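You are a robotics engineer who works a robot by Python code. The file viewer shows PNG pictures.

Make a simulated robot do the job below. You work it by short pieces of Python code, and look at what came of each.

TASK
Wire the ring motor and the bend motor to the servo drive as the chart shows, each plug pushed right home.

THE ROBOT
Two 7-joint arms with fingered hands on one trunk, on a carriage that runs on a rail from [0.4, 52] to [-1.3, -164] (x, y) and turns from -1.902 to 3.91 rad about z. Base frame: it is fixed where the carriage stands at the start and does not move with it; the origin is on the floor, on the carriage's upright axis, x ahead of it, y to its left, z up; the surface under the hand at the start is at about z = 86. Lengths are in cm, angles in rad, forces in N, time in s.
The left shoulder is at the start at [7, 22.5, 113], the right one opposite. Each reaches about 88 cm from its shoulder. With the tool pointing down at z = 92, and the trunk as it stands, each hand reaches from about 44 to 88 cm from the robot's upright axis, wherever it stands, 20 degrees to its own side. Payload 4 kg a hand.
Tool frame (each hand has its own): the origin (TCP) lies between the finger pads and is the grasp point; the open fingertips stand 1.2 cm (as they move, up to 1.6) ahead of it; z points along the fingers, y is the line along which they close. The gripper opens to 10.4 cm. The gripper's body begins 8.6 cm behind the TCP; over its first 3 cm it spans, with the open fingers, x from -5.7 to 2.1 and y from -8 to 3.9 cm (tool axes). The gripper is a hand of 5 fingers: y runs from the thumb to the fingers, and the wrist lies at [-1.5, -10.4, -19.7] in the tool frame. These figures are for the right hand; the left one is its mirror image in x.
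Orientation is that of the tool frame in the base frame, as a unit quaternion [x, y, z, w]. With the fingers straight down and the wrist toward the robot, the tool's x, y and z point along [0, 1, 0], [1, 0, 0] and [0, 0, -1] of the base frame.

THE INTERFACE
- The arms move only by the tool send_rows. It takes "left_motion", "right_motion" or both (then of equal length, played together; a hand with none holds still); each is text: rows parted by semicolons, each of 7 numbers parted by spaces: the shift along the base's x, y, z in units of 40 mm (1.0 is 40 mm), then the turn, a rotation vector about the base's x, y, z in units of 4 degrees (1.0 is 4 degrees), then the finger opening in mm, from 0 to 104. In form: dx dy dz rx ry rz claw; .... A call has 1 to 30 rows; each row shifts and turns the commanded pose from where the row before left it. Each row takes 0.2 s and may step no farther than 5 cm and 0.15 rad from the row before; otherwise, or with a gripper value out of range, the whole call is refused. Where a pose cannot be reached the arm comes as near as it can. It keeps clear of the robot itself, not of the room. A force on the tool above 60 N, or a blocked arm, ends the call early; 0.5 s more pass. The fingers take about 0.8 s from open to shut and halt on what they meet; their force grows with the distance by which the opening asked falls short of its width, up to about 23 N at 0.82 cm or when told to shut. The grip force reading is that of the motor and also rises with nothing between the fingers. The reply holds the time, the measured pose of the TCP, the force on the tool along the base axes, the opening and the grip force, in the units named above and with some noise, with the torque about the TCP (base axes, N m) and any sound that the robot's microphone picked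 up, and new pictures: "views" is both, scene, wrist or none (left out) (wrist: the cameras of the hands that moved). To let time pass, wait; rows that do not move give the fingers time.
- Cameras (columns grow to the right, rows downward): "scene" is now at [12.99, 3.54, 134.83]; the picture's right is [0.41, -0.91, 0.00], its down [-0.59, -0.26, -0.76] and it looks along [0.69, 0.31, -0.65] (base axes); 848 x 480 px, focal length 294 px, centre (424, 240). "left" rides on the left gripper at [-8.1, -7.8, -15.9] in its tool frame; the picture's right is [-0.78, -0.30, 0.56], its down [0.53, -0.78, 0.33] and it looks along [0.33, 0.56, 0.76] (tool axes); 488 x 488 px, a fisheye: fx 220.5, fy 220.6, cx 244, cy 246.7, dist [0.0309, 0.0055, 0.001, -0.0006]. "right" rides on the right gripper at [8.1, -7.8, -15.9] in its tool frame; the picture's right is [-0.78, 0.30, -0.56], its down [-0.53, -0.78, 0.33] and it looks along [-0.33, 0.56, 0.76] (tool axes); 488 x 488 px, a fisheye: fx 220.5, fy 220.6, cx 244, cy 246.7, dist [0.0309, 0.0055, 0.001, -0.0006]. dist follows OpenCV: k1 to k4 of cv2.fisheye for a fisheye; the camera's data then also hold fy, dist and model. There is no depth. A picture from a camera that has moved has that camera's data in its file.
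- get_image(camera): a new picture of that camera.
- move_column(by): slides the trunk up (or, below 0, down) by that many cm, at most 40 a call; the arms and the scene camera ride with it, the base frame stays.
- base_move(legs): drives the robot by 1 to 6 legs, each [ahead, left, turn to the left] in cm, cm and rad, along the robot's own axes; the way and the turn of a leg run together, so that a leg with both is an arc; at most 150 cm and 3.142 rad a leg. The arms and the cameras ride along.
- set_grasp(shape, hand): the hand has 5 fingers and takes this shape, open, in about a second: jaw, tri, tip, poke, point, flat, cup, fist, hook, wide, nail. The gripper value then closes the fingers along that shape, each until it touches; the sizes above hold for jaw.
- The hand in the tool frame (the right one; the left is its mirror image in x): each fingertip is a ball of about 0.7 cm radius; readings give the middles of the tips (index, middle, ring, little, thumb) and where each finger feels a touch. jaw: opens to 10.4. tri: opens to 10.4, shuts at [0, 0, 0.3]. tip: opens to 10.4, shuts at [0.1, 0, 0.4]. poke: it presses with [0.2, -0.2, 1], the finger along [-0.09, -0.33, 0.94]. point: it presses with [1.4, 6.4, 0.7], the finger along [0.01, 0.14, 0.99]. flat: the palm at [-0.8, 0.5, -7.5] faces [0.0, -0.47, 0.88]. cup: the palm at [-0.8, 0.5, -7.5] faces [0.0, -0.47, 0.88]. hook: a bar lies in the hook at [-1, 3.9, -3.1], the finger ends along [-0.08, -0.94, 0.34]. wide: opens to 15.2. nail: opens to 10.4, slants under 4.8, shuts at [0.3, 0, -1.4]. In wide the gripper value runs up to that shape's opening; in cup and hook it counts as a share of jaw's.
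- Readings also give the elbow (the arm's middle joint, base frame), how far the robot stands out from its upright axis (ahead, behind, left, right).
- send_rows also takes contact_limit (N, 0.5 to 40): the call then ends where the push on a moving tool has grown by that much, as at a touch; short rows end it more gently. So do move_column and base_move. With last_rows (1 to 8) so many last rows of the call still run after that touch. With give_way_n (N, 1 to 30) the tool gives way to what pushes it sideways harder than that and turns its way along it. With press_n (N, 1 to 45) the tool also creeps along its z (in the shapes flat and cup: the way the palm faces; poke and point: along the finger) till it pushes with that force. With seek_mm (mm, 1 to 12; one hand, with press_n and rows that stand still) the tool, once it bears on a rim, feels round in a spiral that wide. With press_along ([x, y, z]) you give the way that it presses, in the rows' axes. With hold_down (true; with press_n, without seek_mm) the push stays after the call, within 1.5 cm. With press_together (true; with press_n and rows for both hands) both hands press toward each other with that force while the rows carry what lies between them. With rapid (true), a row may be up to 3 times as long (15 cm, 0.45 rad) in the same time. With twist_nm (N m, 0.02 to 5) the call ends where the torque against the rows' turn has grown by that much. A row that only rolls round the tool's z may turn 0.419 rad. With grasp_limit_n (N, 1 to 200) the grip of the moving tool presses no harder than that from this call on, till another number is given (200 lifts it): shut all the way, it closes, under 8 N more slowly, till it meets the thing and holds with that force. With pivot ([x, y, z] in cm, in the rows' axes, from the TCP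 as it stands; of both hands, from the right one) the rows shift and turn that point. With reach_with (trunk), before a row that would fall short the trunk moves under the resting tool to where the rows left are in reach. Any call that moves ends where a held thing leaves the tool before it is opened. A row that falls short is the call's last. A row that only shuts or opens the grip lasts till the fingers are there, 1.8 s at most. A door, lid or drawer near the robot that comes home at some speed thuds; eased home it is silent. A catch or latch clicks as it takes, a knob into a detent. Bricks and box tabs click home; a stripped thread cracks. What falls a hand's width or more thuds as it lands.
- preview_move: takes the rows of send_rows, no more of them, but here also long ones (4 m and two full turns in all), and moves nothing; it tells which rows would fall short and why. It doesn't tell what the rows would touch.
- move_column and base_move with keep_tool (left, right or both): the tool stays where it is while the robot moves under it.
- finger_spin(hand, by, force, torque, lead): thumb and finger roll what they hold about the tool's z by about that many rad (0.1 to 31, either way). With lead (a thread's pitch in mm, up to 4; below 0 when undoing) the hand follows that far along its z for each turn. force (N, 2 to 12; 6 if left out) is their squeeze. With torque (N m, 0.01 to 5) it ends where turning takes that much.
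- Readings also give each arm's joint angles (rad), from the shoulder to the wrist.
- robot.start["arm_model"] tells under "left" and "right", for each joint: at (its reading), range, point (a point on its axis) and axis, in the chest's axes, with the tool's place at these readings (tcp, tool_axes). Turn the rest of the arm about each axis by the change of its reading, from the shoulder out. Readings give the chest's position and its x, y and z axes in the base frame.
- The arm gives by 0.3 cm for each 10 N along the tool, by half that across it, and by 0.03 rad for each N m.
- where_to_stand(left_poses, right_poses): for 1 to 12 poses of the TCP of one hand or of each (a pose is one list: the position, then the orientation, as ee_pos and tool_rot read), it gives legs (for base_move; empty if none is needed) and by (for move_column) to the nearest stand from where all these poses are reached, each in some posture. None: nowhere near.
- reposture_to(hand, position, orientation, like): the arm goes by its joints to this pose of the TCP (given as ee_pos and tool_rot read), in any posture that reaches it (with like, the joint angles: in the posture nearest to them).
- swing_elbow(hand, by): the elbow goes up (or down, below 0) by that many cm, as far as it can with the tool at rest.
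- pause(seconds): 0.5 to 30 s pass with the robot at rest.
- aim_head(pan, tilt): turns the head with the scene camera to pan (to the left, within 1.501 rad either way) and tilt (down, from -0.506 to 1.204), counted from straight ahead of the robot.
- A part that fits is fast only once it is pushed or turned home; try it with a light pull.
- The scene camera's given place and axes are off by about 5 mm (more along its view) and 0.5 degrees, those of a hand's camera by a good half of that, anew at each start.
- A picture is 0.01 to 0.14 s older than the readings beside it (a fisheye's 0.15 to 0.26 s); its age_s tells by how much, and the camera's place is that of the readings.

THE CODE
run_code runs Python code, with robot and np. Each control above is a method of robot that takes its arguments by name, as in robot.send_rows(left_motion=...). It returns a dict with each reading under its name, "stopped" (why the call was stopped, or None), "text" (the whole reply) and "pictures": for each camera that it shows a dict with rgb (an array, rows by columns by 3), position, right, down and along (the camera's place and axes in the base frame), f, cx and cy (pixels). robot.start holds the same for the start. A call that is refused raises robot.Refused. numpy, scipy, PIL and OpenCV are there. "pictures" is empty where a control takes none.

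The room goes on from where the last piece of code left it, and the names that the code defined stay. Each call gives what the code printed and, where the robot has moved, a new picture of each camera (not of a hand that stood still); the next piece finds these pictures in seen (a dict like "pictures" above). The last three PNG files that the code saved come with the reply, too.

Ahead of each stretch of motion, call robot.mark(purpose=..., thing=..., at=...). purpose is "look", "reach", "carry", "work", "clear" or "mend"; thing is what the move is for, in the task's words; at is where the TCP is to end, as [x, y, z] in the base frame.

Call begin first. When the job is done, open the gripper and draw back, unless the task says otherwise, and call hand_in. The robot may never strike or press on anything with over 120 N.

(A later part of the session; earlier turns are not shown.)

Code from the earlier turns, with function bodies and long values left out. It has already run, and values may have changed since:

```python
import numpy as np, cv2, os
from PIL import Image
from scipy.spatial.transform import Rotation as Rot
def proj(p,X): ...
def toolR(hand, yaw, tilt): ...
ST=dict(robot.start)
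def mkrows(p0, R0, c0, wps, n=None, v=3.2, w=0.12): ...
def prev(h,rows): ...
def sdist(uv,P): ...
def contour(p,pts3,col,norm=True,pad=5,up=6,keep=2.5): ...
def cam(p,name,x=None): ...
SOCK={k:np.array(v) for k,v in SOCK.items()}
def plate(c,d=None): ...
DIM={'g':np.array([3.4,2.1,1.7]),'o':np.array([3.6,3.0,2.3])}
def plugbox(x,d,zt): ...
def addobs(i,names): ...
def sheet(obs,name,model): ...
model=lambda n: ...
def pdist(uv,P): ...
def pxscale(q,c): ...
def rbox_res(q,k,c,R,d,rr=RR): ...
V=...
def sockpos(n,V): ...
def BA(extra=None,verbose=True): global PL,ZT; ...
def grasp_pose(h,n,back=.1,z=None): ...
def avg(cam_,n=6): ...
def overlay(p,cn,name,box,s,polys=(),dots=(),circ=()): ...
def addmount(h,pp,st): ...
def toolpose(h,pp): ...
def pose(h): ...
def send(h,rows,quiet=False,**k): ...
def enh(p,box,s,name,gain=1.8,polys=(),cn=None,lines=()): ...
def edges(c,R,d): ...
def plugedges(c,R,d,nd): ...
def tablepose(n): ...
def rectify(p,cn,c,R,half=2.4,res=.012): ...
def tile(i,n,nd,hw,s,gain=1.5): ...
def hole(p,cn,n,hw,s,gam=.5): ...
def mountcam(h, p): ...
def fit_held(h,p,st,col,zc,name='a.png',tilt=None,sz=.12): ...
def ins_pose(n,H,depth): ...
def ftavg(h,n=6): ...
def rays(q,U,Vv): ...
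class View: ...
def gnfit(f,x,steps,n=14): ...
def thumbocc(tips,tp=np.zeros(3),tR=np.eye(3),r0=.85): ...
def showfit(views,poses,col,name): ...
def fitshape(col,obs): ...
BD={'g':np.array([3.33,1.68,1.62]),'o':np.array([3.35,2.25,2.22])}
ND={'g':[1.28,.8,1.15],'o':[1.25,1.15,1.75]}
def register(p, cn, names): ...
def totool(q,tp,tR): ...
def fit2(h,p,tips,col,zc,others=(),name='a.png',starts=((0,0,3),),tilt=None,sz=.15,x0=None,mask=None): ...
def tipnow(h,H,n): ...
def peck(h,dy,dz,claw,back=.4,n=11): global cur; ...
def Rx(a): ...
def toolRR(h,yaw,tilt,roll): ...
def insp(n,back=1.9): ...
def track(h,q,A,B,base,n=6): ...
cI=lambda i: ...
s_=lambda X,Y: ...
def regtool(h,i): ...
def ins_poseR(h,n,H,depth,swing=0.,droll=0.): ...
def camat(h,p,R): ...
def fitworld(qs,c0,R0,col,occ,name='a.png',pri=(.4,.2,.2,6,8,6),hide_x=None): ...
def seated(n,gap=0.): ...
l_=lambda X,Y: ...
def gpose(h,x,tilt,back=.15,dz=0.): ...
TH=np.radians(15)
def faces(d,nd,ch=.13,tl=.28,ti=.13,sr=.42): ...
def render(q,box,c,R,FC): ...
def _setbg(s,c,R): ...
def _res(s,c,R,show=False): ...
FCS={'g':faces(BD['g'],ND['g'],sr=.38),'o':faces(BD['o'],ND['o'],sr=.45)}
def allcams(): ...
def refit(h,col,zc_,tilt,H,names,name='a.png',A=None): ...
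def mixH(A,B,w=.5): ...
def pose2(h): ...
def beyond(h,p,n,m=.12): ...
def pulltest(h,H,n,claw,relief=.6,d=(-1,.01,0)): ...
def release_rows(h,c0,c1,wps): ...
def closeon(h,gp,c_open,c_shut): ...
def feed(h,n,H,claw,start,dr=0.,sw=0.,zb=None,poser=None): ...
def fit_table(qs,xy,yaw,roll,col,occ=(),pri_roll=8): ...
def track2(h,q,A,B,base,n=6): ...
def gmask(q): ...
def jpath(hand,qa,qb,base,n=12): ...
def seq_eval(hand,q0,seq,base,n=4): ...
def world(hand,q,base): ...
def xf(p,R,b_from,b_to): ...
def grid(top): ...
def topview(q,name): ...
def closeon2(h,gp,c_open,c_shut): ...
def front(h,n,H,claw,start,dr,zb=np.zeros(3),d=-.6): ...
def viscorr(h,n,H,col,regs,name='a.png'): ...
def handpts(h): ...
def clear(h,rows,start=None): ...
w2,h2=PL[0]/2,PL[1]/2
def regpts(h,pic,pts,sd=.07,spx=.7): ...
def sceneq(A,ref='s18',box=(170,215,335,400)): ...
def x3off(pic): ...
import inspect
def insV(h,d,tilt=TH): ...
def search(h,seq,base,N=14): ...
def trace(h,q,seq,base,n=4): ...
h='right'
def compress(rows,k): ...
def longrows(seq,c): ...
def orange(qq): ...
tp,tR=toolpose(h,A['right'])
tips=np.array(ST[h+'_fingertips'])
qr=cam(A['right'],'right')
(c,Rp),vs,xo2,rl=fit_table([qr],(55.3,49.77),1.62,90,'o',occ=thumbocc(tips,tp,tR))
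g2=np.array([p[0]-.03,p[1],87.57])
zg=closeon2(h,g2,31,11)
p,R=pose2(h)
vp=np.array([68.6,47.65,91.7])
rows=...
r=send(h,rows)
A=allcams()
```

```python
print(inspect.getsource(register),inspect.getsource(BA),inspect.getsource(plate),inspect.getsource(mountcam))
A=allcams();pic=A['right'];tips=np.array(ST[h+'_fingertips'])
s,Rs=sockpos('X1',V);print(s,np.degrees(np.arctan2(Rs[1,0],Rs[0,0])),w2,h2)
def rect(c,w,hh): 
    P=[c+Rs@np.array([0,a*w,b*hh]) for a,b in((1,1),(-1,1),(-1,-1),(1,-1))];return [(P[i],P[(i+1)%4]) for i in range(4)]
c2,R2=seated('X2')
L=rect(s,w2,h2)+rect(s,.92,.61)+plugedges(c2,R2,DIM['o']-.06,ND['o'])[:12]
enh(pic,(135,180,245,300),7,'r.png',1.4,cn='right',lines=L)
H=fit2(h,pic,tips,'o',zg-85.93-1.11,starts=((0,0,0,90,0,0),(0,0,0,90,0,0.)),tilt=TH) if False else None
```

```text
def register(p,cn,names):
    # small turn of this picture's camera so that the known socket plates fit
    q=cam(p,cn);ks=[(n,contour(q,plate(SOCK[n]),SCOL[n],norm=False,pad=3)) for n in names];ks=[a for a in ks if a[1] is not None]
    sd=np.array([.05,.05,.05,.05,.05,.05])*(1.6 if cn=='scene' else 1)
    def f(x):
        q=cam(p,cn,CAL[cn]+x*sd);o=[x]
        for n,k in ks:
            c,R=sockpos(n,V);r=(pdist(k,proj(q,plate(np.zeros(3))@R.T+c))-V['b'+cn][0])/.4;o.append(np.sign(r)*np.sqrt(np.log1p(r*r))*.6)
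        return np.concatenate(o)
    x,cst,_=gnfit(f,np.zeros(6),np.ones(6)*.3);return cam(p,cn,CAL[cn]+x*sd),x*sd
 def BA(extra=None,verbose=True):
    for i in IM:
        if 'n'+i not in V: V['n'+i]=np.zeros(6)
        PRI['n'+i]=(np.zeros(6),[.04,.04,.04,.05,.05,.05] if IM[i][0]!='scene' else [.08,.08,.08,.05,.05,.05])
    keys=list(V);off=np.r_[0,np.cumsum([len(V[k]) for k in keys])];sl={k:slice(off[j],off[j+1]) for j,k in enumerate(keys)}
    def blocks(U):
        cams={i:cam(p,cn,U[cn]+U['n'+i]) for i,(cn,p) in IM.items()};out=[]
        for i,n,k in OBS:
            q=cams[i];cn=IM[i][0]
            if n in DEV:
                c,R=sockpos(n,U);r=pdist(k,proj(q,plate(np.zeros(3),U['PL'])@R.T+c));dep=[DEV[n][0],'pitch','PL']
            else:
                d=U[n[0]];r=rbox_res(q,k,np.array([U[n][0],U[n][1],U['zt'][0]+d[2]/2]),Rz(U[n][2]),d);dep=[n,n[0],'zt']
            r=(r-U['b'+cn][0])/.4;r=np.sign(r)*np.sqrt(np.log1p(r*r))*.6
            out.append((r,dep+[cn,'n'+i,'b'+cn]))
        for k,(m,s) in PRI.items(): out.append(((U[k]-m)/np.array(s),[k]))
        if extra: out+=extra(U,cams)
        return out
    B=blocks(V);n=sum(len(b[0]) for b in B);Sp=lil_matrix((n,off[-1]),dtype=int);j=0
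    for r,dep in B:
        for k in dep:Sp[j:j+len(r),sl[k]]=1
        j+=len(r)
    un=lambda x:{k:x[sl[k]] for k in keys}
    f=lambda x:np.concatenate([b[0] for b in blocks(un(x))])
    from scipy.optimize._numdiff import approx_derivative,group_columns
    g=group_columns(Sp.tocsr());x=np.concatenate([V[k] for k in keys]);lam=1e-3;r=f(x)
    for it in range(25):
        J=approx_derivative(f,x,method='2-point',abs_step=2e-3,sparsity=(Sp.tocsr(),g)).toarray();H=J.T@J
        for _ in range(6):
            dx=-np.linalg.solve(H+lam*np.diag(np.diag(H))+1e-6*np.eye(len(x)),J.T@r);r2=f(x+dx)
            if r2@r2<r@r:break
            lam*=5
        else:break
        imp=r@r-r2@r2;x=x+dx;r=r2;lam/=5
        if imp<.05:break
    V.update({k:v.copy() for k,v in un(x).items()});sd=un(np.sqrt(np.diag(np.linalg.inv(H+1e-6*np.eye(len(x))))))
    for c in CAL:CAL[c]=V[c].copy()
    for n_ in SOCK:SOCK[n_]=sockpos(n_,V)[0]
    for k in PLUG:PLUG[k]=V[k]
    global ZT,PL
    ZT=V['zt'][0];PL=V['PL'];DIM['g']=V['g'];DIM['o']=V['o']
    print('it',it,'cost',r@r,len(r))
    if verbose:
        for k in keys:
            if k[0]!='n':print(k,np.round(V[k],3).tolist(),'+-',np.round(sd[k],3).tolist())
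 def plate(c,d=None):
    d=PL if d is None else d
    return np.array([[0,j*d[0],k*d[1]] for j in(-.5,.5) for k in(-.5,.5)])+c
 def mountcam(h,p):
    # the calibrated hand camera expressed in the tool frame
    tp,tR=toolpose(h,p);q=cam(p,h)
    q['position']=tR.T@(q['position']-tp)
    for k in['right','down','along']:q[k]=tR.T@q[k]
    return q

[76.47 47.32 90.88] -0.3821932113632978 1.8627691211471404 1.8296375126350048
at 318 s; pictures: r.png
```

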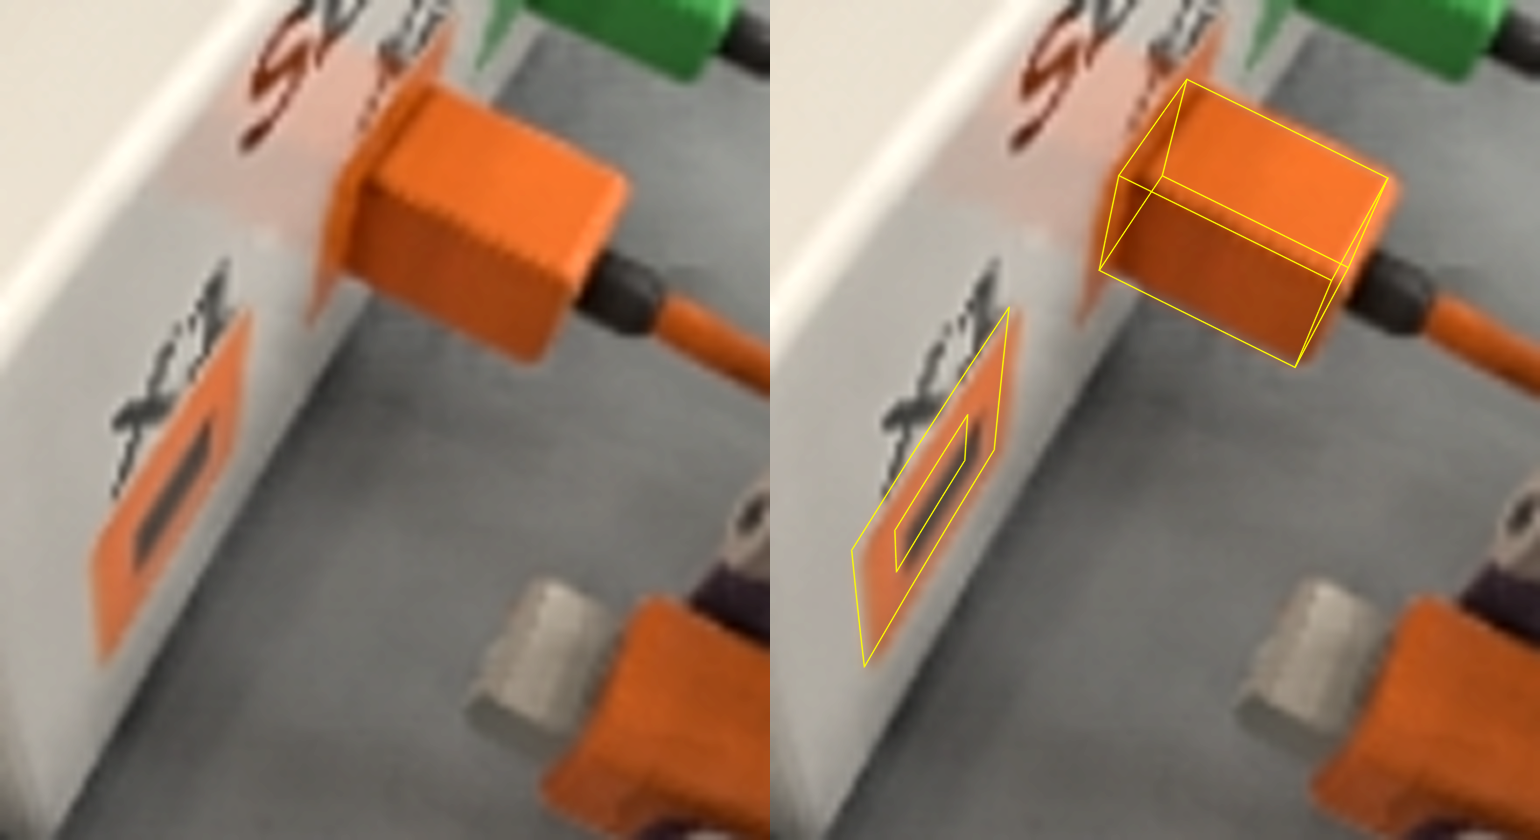

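```python
def fit3(h,p,tips,zc,name='a.png',starts=((0,0,0,0,0,3),),sz=.06,col='o',tilt=TH,mask=None):
    tp,tR=toolpose(h,p);q=mountcam(h,p);R0=toolR(h,0,tilt).T;tips=np.array(tips);yc=((tips[0,1]+tips[1,1])/2+tips[4,1])/2
    c0=R0@np.array([.25,0,-zc])+[0,yc,0]
    un=lambda x:(c0+R0@x[:3],R0@Rot.from_rotvec(np.radians(x[3:6])).as_matrix()@Rx(np.pi/2))
    res=[]
    for s0 in starts:
        x=np.array(s0,float);vs=[View(q,*un(x),col,FCS[col],occ=thumbocc(tips),extra_mask=mask)]
        f=lambda x:np.concatenate([v.res(*un(x)) for v in vs]+[x/np.array([.4,.1,sz,6,8,8])])
        for _ in range(3):
            x,cst,sd=gnfit(f,x,np.array([.04,.04,.04,1.5,1.5,1.]),8)
            for v in vs:v.setbg(*un(x))
        r=f(x);c,R=un(x);tip=c+R[:,0]*(BD[col][0]/2+ND[col][0])
        print('x',x,'+-',sd,'cost',round(r@r,1),'centre',R0.T@c,'tip',R0.T@tip);res.append((r@r,x,vs))
    _,x,vs=min(res,key=lambda a:a[0]);c,R=un(x);tip=c+R[:,0]*(BD[col][0]/2+ND[col][0])
    if name:showfit(vs,[(c,R)]*len(vs),col,name)
    return c,R@Rx(-np.pi/2),tip
zc=zg-85.93-1.11;print('zc',zc)
H=fit3(h,pic,tips,zc,starts=((0,0,0,0,0,3),(0,0,0,4,4,0),(0,0,0,-4,-4,-3)))
o=np.array([135,180.])
pts=[(s+Rs@np.array([0,a*w2,b*h2]),o+np.array(uv)/7) for (a,b),uv in zip(((-1,1),(-1,-1),(1,-1),(1,1)),((249,310),(238,455),(103,668),(90,560)))]
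p2=regpts(h,pic,pts)
print('X2 seen raw');cx,Rx2=fitworld([cam(pic,h)],c2,R2,'o',[],name='b.png',pri=(.4,.2,.03,2,2,2))
print(pose(h),ST[h+'_ee_pos'])
```

```text
zc 0.5806884195832958
x [ 0.13 -0.03  0.04  2.86 -3.59  0.09] +- [0.02 0.02 0.04 0.82 0.89 0.5 ] cost 160.0 centre [ 0.38 -0.13 -0.54] tip [ 3.29 -0.13 -0.36]
x [ 0.13 -0.04  0.03  2.82 -3.6   0.16] +- [0.02 0.02 0.04 0.81 0.89 0.49] cost 159.3 centre [ 0.38 -0.14 -0.55] tip [ 3.3  -0.13 -0.37]
x [ 0.13 -0.03  0.04  2.69 -3.84  0.04] +- [0.02 0.02 0.04 0.81 0.92 0.5 ] cost 159.7 centre [ 0.38 -0.12 -0.54] tip [ 3.29 -0.13 -0.34]
shift [0.13 0.01 0.01] res px [-0.1  0.1 -0.8 -0.3 -0.   0.3  0.3 -0.8]
X2 seen raw
x [-0.19 -0.04  0.01  0.25 -1.85  0.77] +- [0.01 0.02 0.03 0.56 0.56 0.47]
(array([68.42, 47.59, 91.74]), array([[ 0.97, -0.  ,  0.26],
       [ 0.  , -1.  , -0.01],
       [ 0.26,  0.01, -0.97]])) [68.5, 47.67, 91.71]
at 318 s; pictures: a.png, b.png
```

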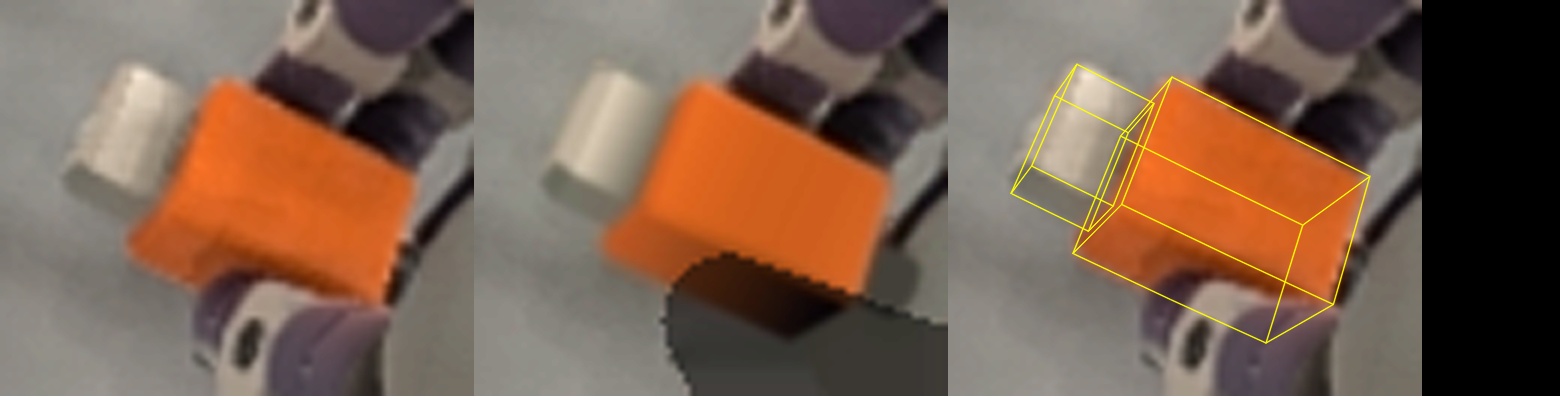

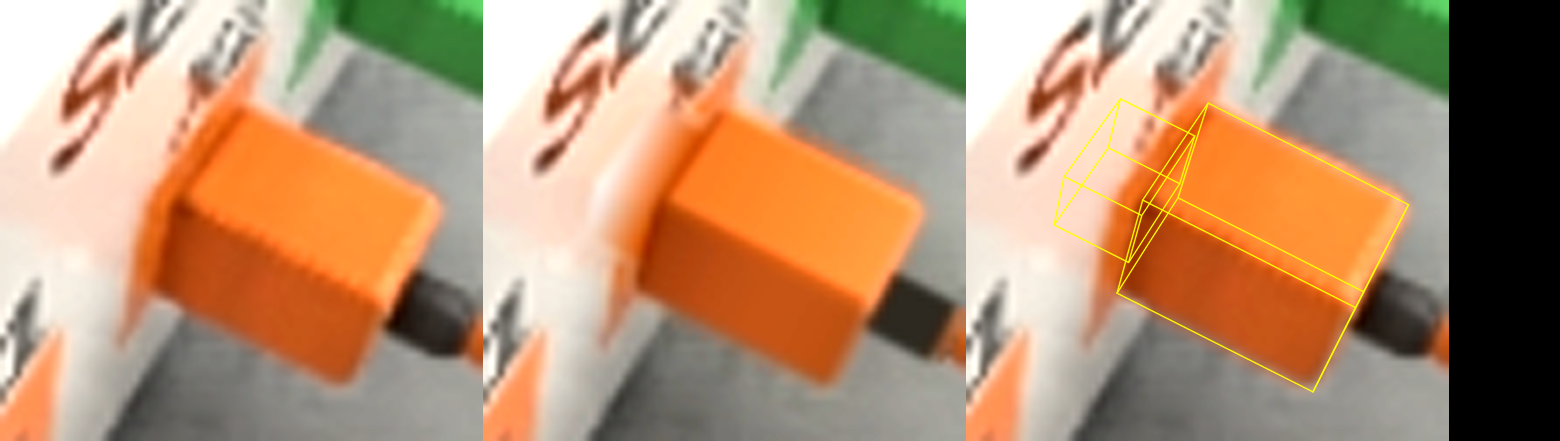

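```python
R0=toolR(h,0,TH).T
def mkH(cen,rpy):
    Rp=R0@Rot.from_rotvec(np.radians(rpy)).as_matrix();c=R0@np.array(cen);return c,Rp,c+Rp[:,0]*2.92
H=mkH([.38,-.135,-.55],[1.5,-2.5,-.3]);print(R0.T@H[2])
p=np.array([68.56,47.62,91.73]);R=pose(h)[1]
p2_,R2_=ins_pose('X1',H,-1.4);print(p2_)
rows=mkrows(p,R,7.5,[(p2_,R2_,7.5)],v=1.0,w=.06);print(len(rows))
r=send(h,rows);print(r.get('right_touch'))
A=allcams();pic=A['right'];tips=np.array(ST[h+'_fingertips'])
Hn=fit3(h,pic,tips,zc,starts=((0,0,0,0,0,3),(0,0,0,4,-4,0)))
print('X2 seen raw');cx,Rx2=fitworld([cam(pic,h)],c2,R2,'o',[],name='b.png',pri=(.4,.2,.03,2,2,2))
print(pose(h),ST[h+'_ee_pos'])
enh(pic,(150,170,330,350),6,'r.png',1.4)
```

```text
[ 3.3  -0.15 -0.42]
[71.79 47.5  91.44]
6
t 320.0 stopped: None | base [0.33, 48.2, 0.47] chest [0.45, 48.34, 128.19]
right pos [71.83, 47.49, 91.33] rot [0.993, -0.002, 0.113, 0.012] F [0.5, -0.7, -0.2] T [0.0, -0.03, 0.04] w 1.4 g 17.8
   q [1.271, 0.485, -1.604, 1.065, -2.206, 1.808, -0.405] elb [49.57, 32.55, 119.25] tips [[0.67, 1.72, 0.46], [-1.04, 1.67, 0.46], [-2.73, 1.06, 0.01], [-4.36, 1.06, -1.14], [0.09, -1.55, 0.31]]
   extra {'right_touch': [[0.68, 1.25, 0.53], [-1.02, 1.34, 0.5], [-2.48, 0.6, 0.02], None, [0.11, -1.13, 0.37]], "right joints allow a turn about the tool's z of": [4.014, -2.618]}
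   fine [71.79 47.52 91.48]
[[0.68, 1.25, 0.53], [-1.02, 1.34, 0.5], [-2.48, 0.6, 0.02], None, [0.11, -1.13, 0.37]]
x [ 0.15 -0.06  0.04  3.17 -4.26 -0.11] +- [0.01 0.02 0.04 0.83 0.86 0.51] cost 191.0 centre [ 0.4  -0.13 -0.54] tip [ 3.32 -0.14 -0.32]
x [ 0.16 -0.05  0.05  3.24 -4.43 -0.14] +- [0.02 0.02 0.04 0.83 0.87 0.52] cost 191.4 centre [ 0.41 -0.13 -0.53] tip [ 3.32 -0.14 -0.3 ]
X2 seen raw
x [-0.06 -0.04  0.02  1.06 -0.12 -0.46] +- [0.01 0.02 0.02 0.38 0.47 0.41]
(array([71.79, 47.52, 91.48]), array([[ 0.97, -0.  ,  0.22],
       [ 0.  , -1.  , -0.03],
       [ 0.22,  0.03, -0.97]])) [71.83, 47.49, 91.33]
at 320 s; pictures: scene, right, a.png, b.png, r.png
```

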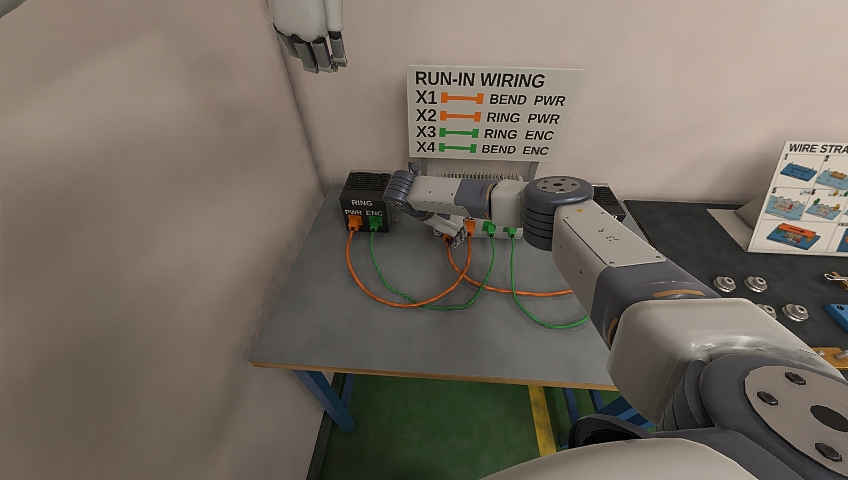

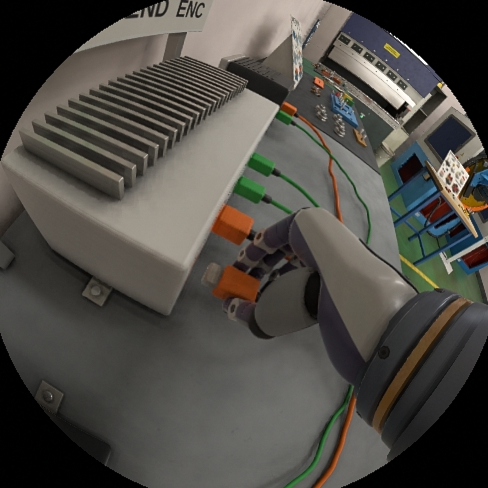

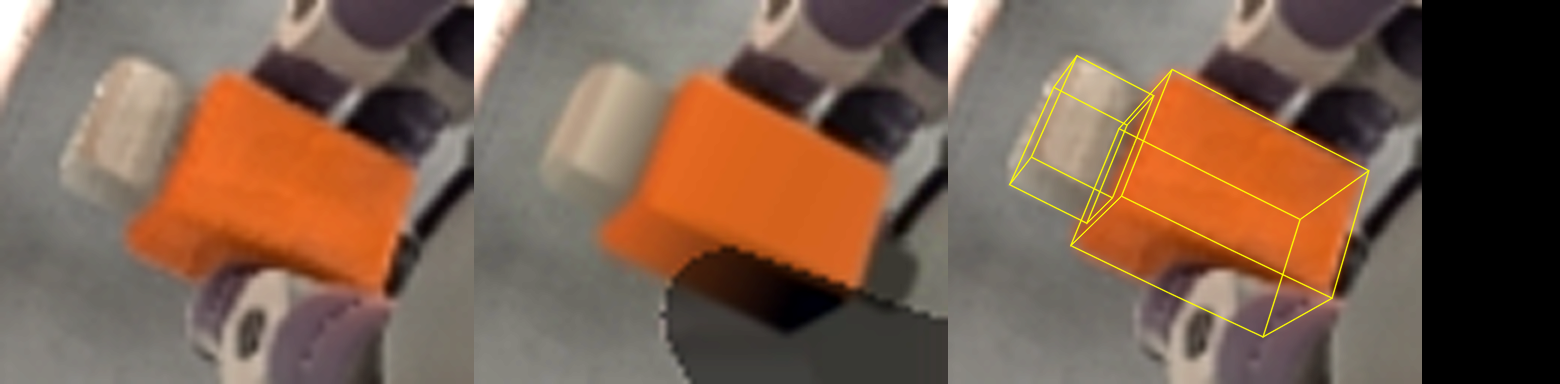

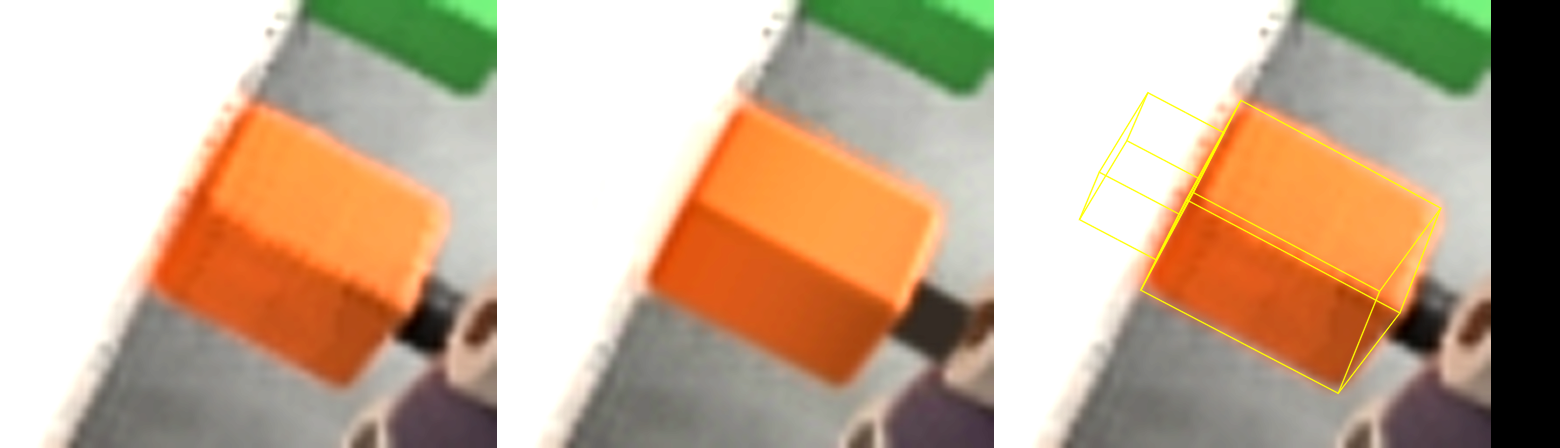

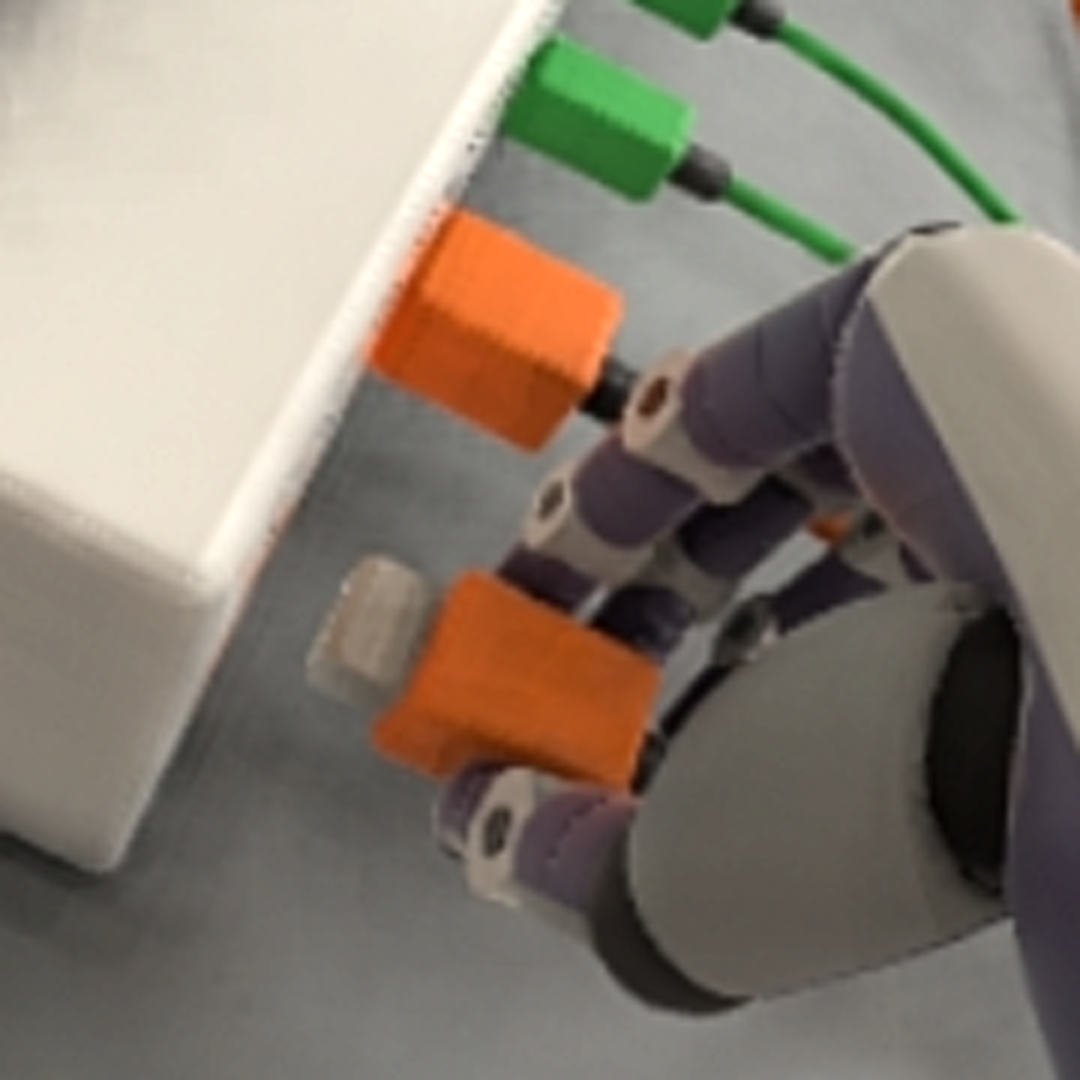

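```python
H=mkH([.40,-.135,-.55],[2.2,-3.3,-.1]);tp=np.array([71.84,47.54,91.42]);tR=pose(h)[1]
print('tip',tp+tR@H[2]-SOCK['X1'],Rot.from_matrix(tR@H[1]).as_euler('xyz',degrees=True))
A['scene']=avg('scene',12)
qs=sceneq(A,'s23',box=(172,240,338,385))
x0,y0,x1,y1=432,212,500,256;sc=16
t=np.clip(cv2.resize(qs['rgb'][y0:y1,x0:x1],None,fx=sc,fy=sc,interpolation=cv2.INTER_CUBIC)*1.4,0,255).astype(np.uint8);t2=t.copy()
def dr(a,b,col=(255,255,0)):cv2.polylines(t2,[(((proj(qs,np.linspace(a,b,3))-[x0,y0])*sc)*16).round().astype(np.int32)],False,col,1,cv2.LINE_AA,4)
for c_,R_ in((tp+tR@H[0],tR@H[1]),(c2,R2)):
    for a,b in plugedges(c_,R_,DIM['o']-.06,ND['o'])[:12]:dr(a,b)
    dr(c_-R_[:,0]*1.68,c_-R_[:,0]*2.73,(0,255,255))
Image.fromarray(np.vstack([t,t2])).save('s.png')
```

```text
tip [-1.33  0.05  0.04] [ 0.75 -1.27 -0.42]
scene shift 0.969 [-0.06 -0.18]
at 320 s; pictures: s.png
```

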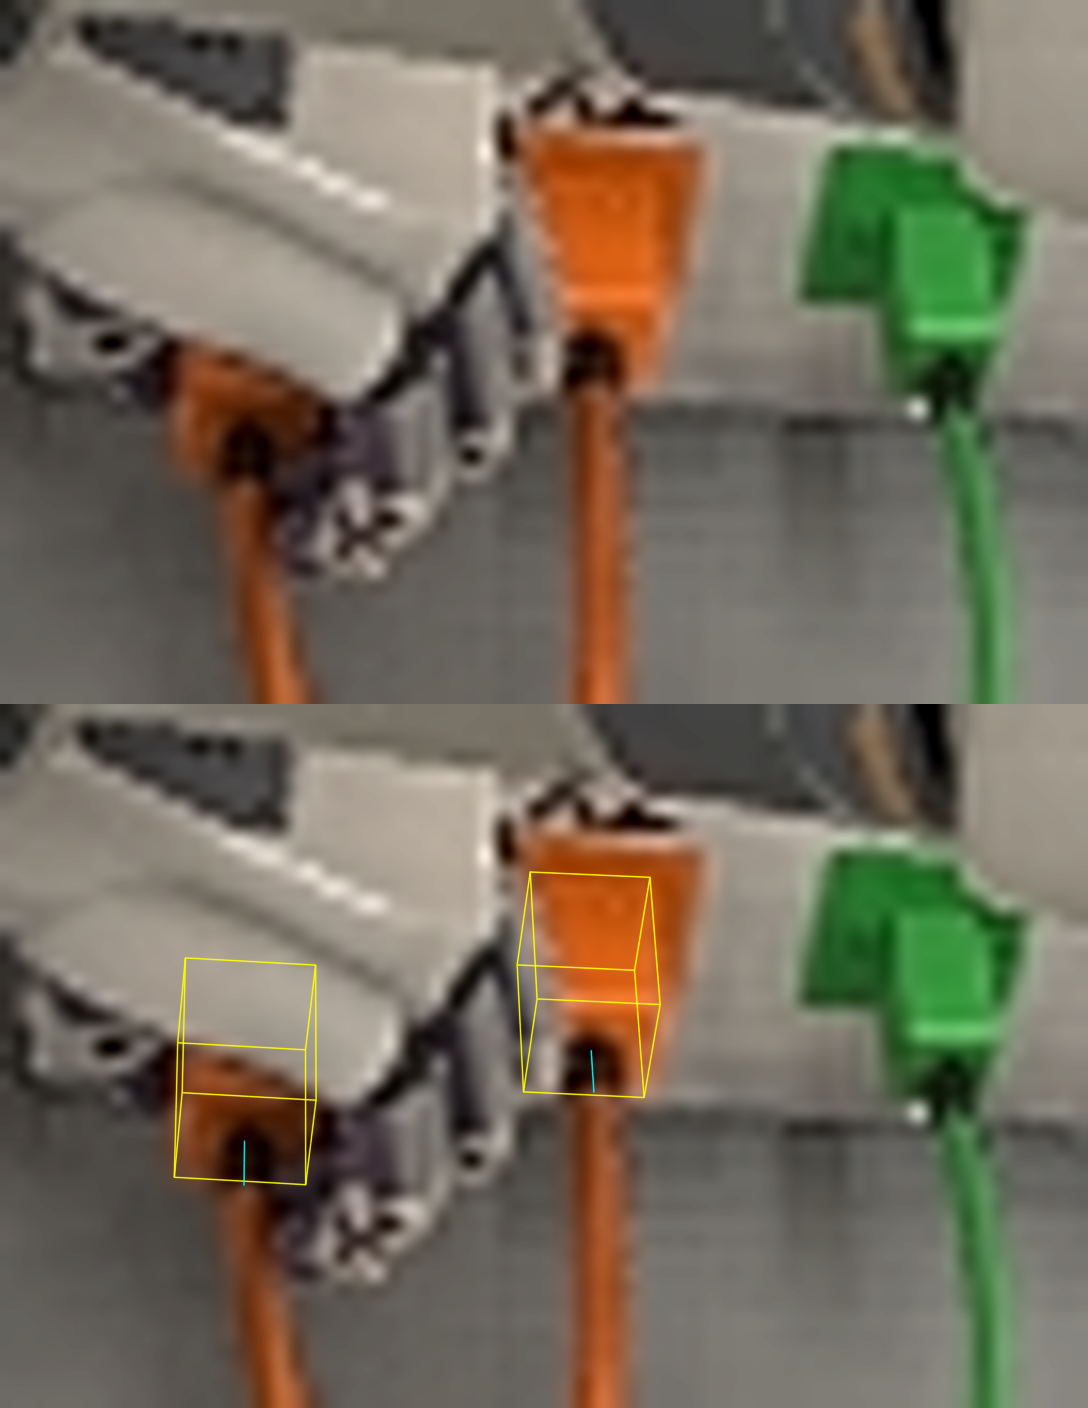

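```python
n='X1';claw=7.5
Rg=Rot.from_rotvec(np.radians([-.4,.8,0])).as_matrix()@tR
pg=sockpos(n,V)[0]+np.array([-.5,.01,0])-Rg@H[2]
robot.mark(purpose='work',thing='bend power plug into X1',at=(pg+[1.74,0,0]).tolist())
rows=mkrows(tp,tR,claw,[(pg,Rg,claw)],n=3)
rows=np.vstack([rows,[[.15/4,-.001/4,0,0,0,0,claw]]*7]);print(rows.round(3)[:4])
r=send(h,rows,contact_limit=5);print(r.get('right_touch'),r.get('heard'))
print(tipnow(h,H,n),'by reading',np.array(r[h+'_ee_pos'])+pose(h)[1]@H[2]-SOCK[n])
A=allcams();enh(A['right'],(150,170,330,350),6,'r.png',1.4)
```

```text
[[ 0.05 -0.   -0.   -0.03  0.05  0.    7.5 ]
 [ 0.1  -0.01 -0.   -0.05  0.1  -0.    7.5 ]
 [ 0.05 -0.   -0.   -0.03  0.05 -0.    7.5 ]
 [ 0.04 -0.    0.    0.    0.    0.    7.5 ]]
t 322.9 stopped: stopped in row 10 (right hand): the force on the tool changed by as much as was asked; the commanded pose now lies on the row's line, as far along as the tool got | base [0.33, 48.2, 0.47] chest [0.36, 48.33, 128.45]
right pos [73.55, 47.35, 91.48] rot [0.994, 0.0, 0.106, 0.014] F [-3.8, 0.2, -0.4] T [0.01, -0.04, 0.04] w 1.34 g 16.9
   q [1.281, 0.443, -1.609, 0.944, -2.204, 1.772, -0.483] elb [49.52, 33.94, 119.21] tips [[0.57, 1.67, 0.53], [-1.19, 1.7, 0.52], [-2.73, 1.06, 0.01], [-4.36, 1.06, -1.14], [0.03, -1.55, 0.26]]
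   extra {'right_touch': [[0.64, 1.34, 0.49], [-1.13, 1.32, 0.39], [-2.46, 0.62, 0.11], None, [0.04, -1.07, 0.31]], "right joints allow a turn about the tool's z of": [0.698, -2.443], 'stopped in row 10 (right hand)': "the force on the tool changed by as much as was asked; the commanded pose now lies on the row's line, as far along as the tool got"}
   fine [73.51 47.49 91.46]
[[0.64, 1.34, 0.49], [-1.13, 1.32, 0.39], [-2.46, 0.62, 0.11], None, [0.04, -1.07, 0.31]] None
(array([0.33, 0.01, 0.04]), array([ 0.66, -0.48, -0.3 ])) by reading [ 0.38 -0.13  0.06]
at 323 s; pictures: scene, right, r.png
```

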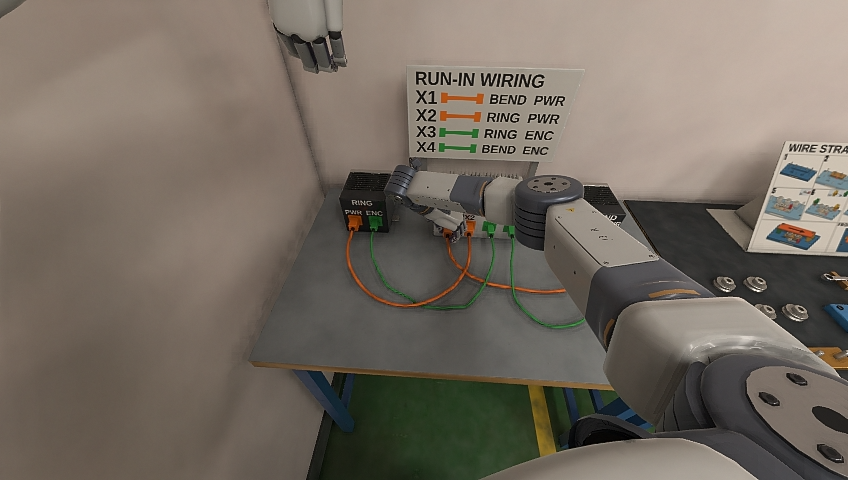

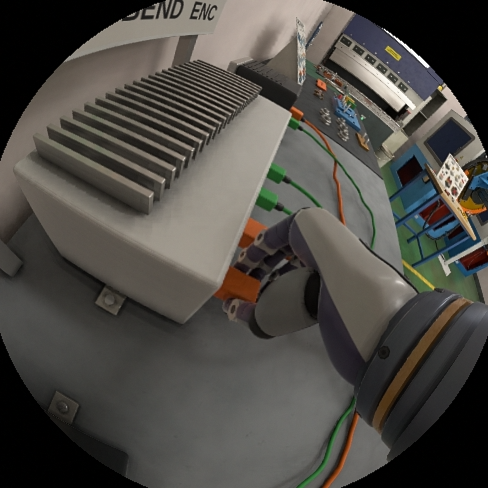

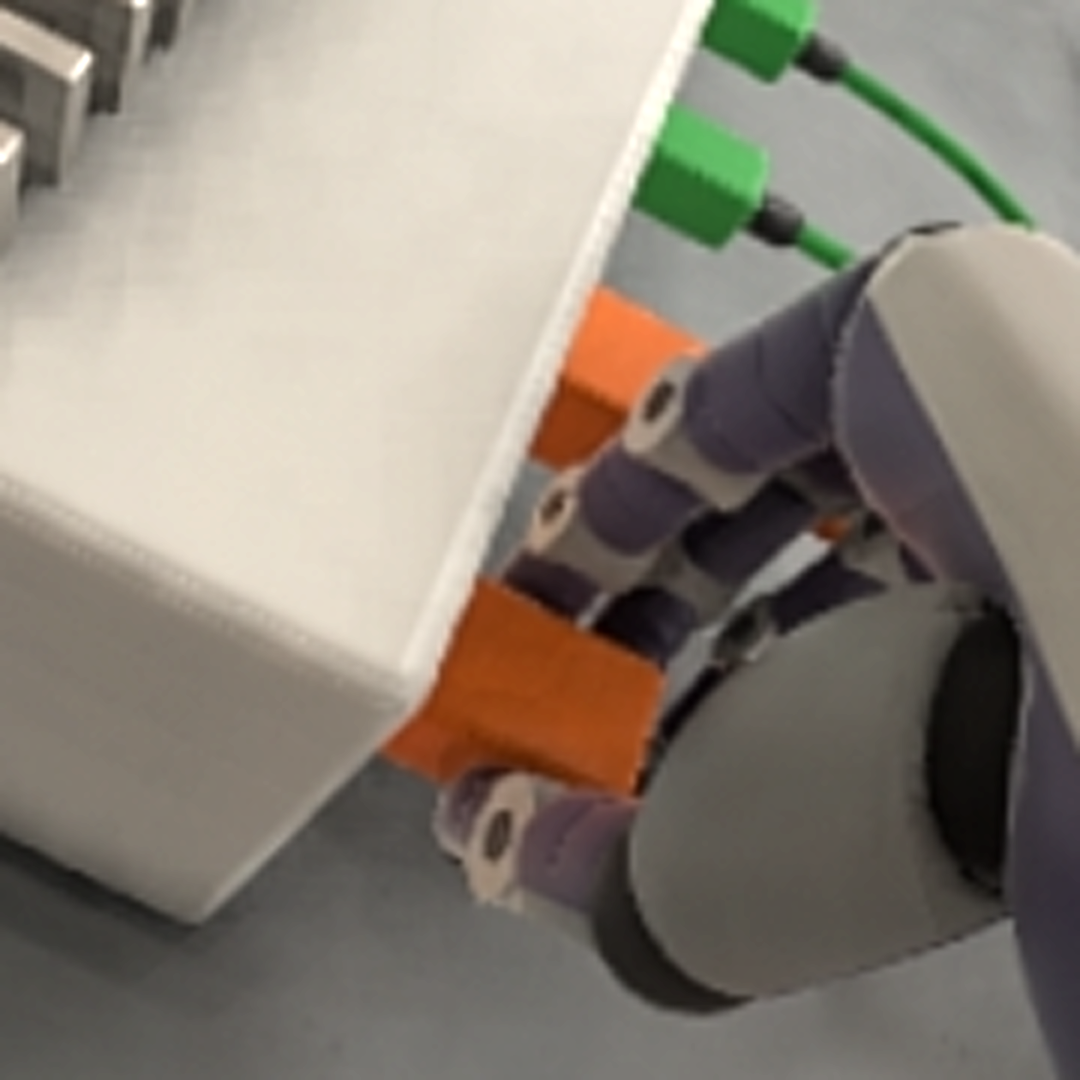

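```python
r=send(h,[[0,0,0,0,0,0,claw]]*5,press_n=12,press_along=[1,-.007,0]);print(r.get('heard'))
print(tipnow(h,H,n),'by reading',np.array(r[h+'_ee_pos'])+pose(h)[1]@H[2]-SOCK[n])
A=allcams();enh(A['right'],(150,170,330,350),6,'r.png',1.4)
```

```text
t 324.1 stopped: None | base [0.32, 48.2, 0.47] chest [0.23, 48.22, 128.41]
right pos [73.85, 47.5, 91.34] rot [0.994, 0.0, 0.105, 0.014] F [-7.3, -0.7, 0.6] T [-0.02, 0.0, 0.01] w 1.34 g 16.4
   q [1.281, 0.431, -1.611, 0.911, -2.203, 1.761, -0.501] elb [49.81, 34.09, 119.44] tips [[0.57, 1.67, 0.53], [-1.19, 1.7, 0.52], [-2.75, 1.12, 0.06], [-4.36, 1.06, -1.14], [0.03, -1.55, 0.26]]
   extra {'left_mean force': [-0.21, 0.04, 0.02], 'right_mean force': [-5.03, -0.46, 0.55], 'right_touch': [[0.6, 1.26, 0.41], [-1.25, 1.29, 0.4], [-2.55, 0.6, 0.16], None, [0.03, -1.15, 0.28]], "right joints allow a turn about the tool's z of": [0.698, -2.443]}
   fine [73.8  47.32 91.38]
None
(array([ 0.63, -0.16, -0.04]), array([ 0.66, -0.51, -0.28])) by reading [ 0.68  0.02 -0.08]
at 324 s; pictures: scene, right, r.png
```

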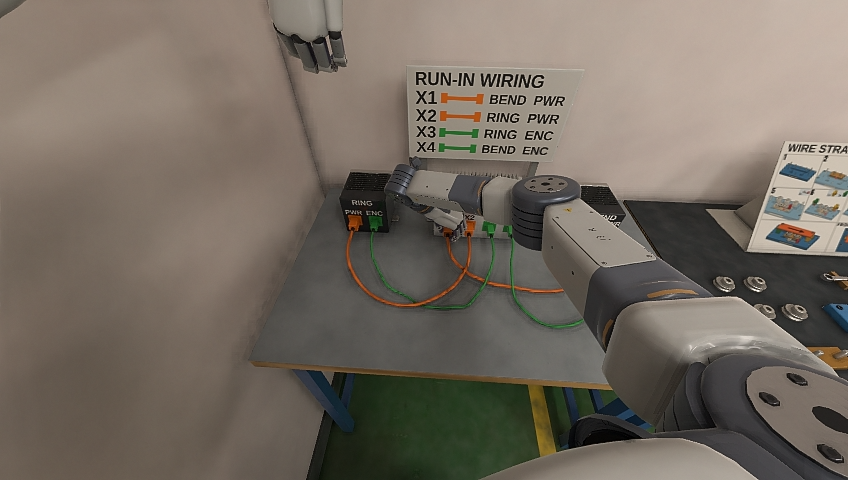

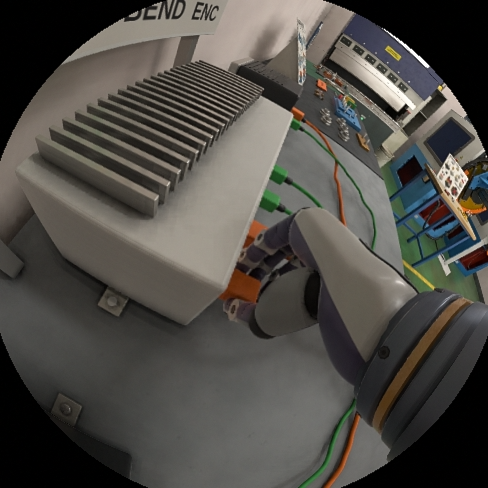

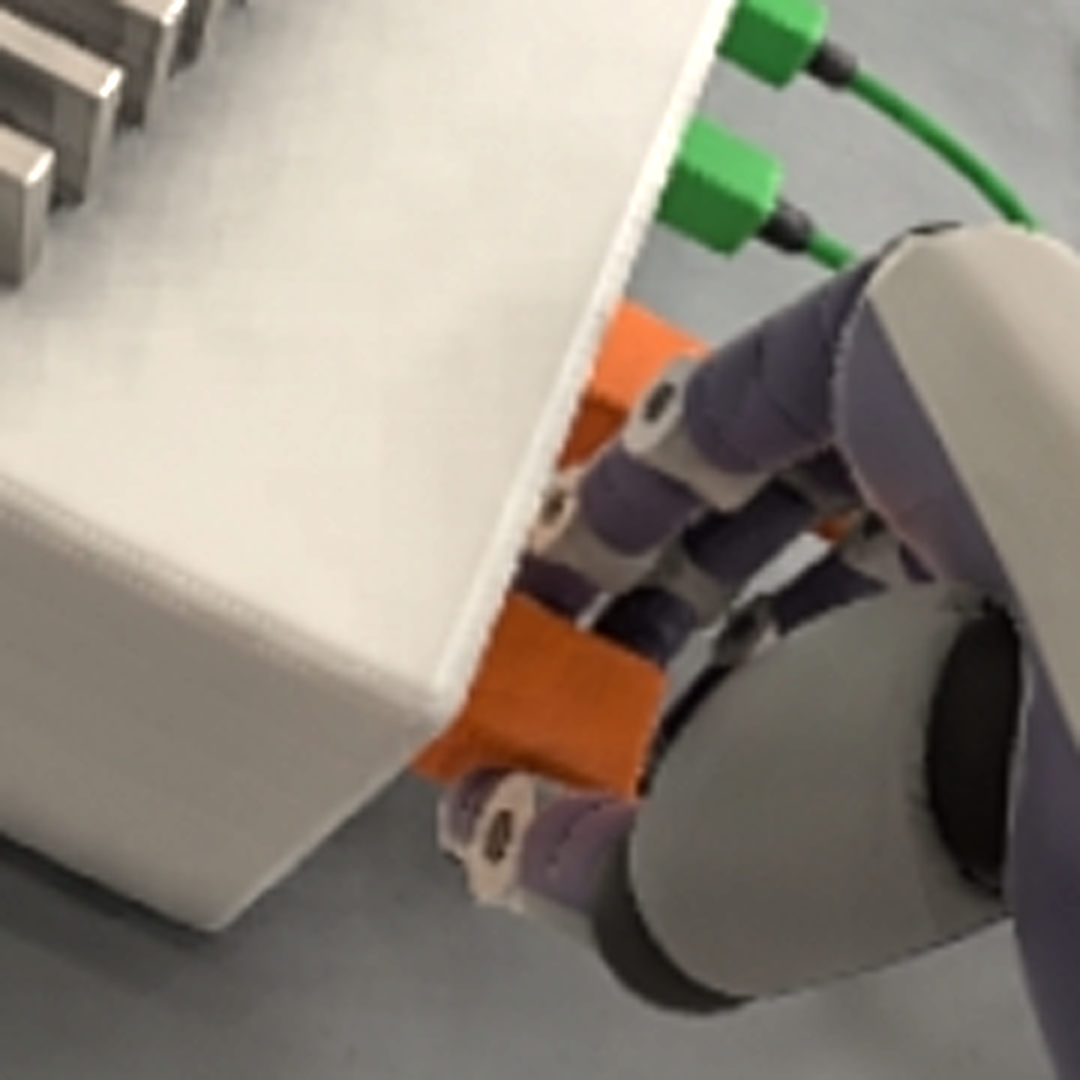

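```python
r=send(h,[[0,0,0,0,0,0,claw]]*9,press_n=22,press_along=[1,-.007,0]);print(r.get('heard'))
print(tipnow(h,H,n),'by reading',np.array(r[h+'_ee_pos'])+pose(h)[1]@H[2]-SOCK[n])
A=allcams();enh(A['right'],(150,170,330,350),6,'r.png',1.4)
```

```text
t 326.2 stopped: None | base [0.32, 48.2, 0.47] chest [0.07, 48.39, 128.37]
right pos [74.71, 47.38, 91.56] rot [0.995, -0.001, 0.1, 0.015] F [-17.5, -0.8, 3.1] T [0.01, 0.07, -0.09] w 1.34 g 16.6
   q [1.286, 0.396, -1.613, 0.824, -2.199, 1.74, -0.552] elb [49.23, 35.03, 119.16] tips [[0.54, 1.63, 0.47], [-1.19, 1.7, 0.52], [-2.75, 1.12, 0.06], [-4.36, 1.06, -1.14], [-0.23, -1.56, 0.3]]
   extra {'left_mean force': [-0.12, -0.09, -0.01], 'right_mean force': [-13.65, -1.73, 1.11], 'right_touch': [[0.46, 1.29, 0.49], [-1.17, 1.31, 0.38], [-2.69, 0.6, -0.04], None, [-0.28, -1.12, 0.28]], "right joints allow a turn about the tool's z of": [0.349, -2.443], 'heard': 'snap'}
   fine [74.67 47.41 91.58]
snap
(array([ 1.49, -0.08,  0.13]), array([ 0.51,  0.11, -0.44])) by reading [ 1.53 -0.11  0.11]
at 326 s; pictures: scene, right, r.png
```

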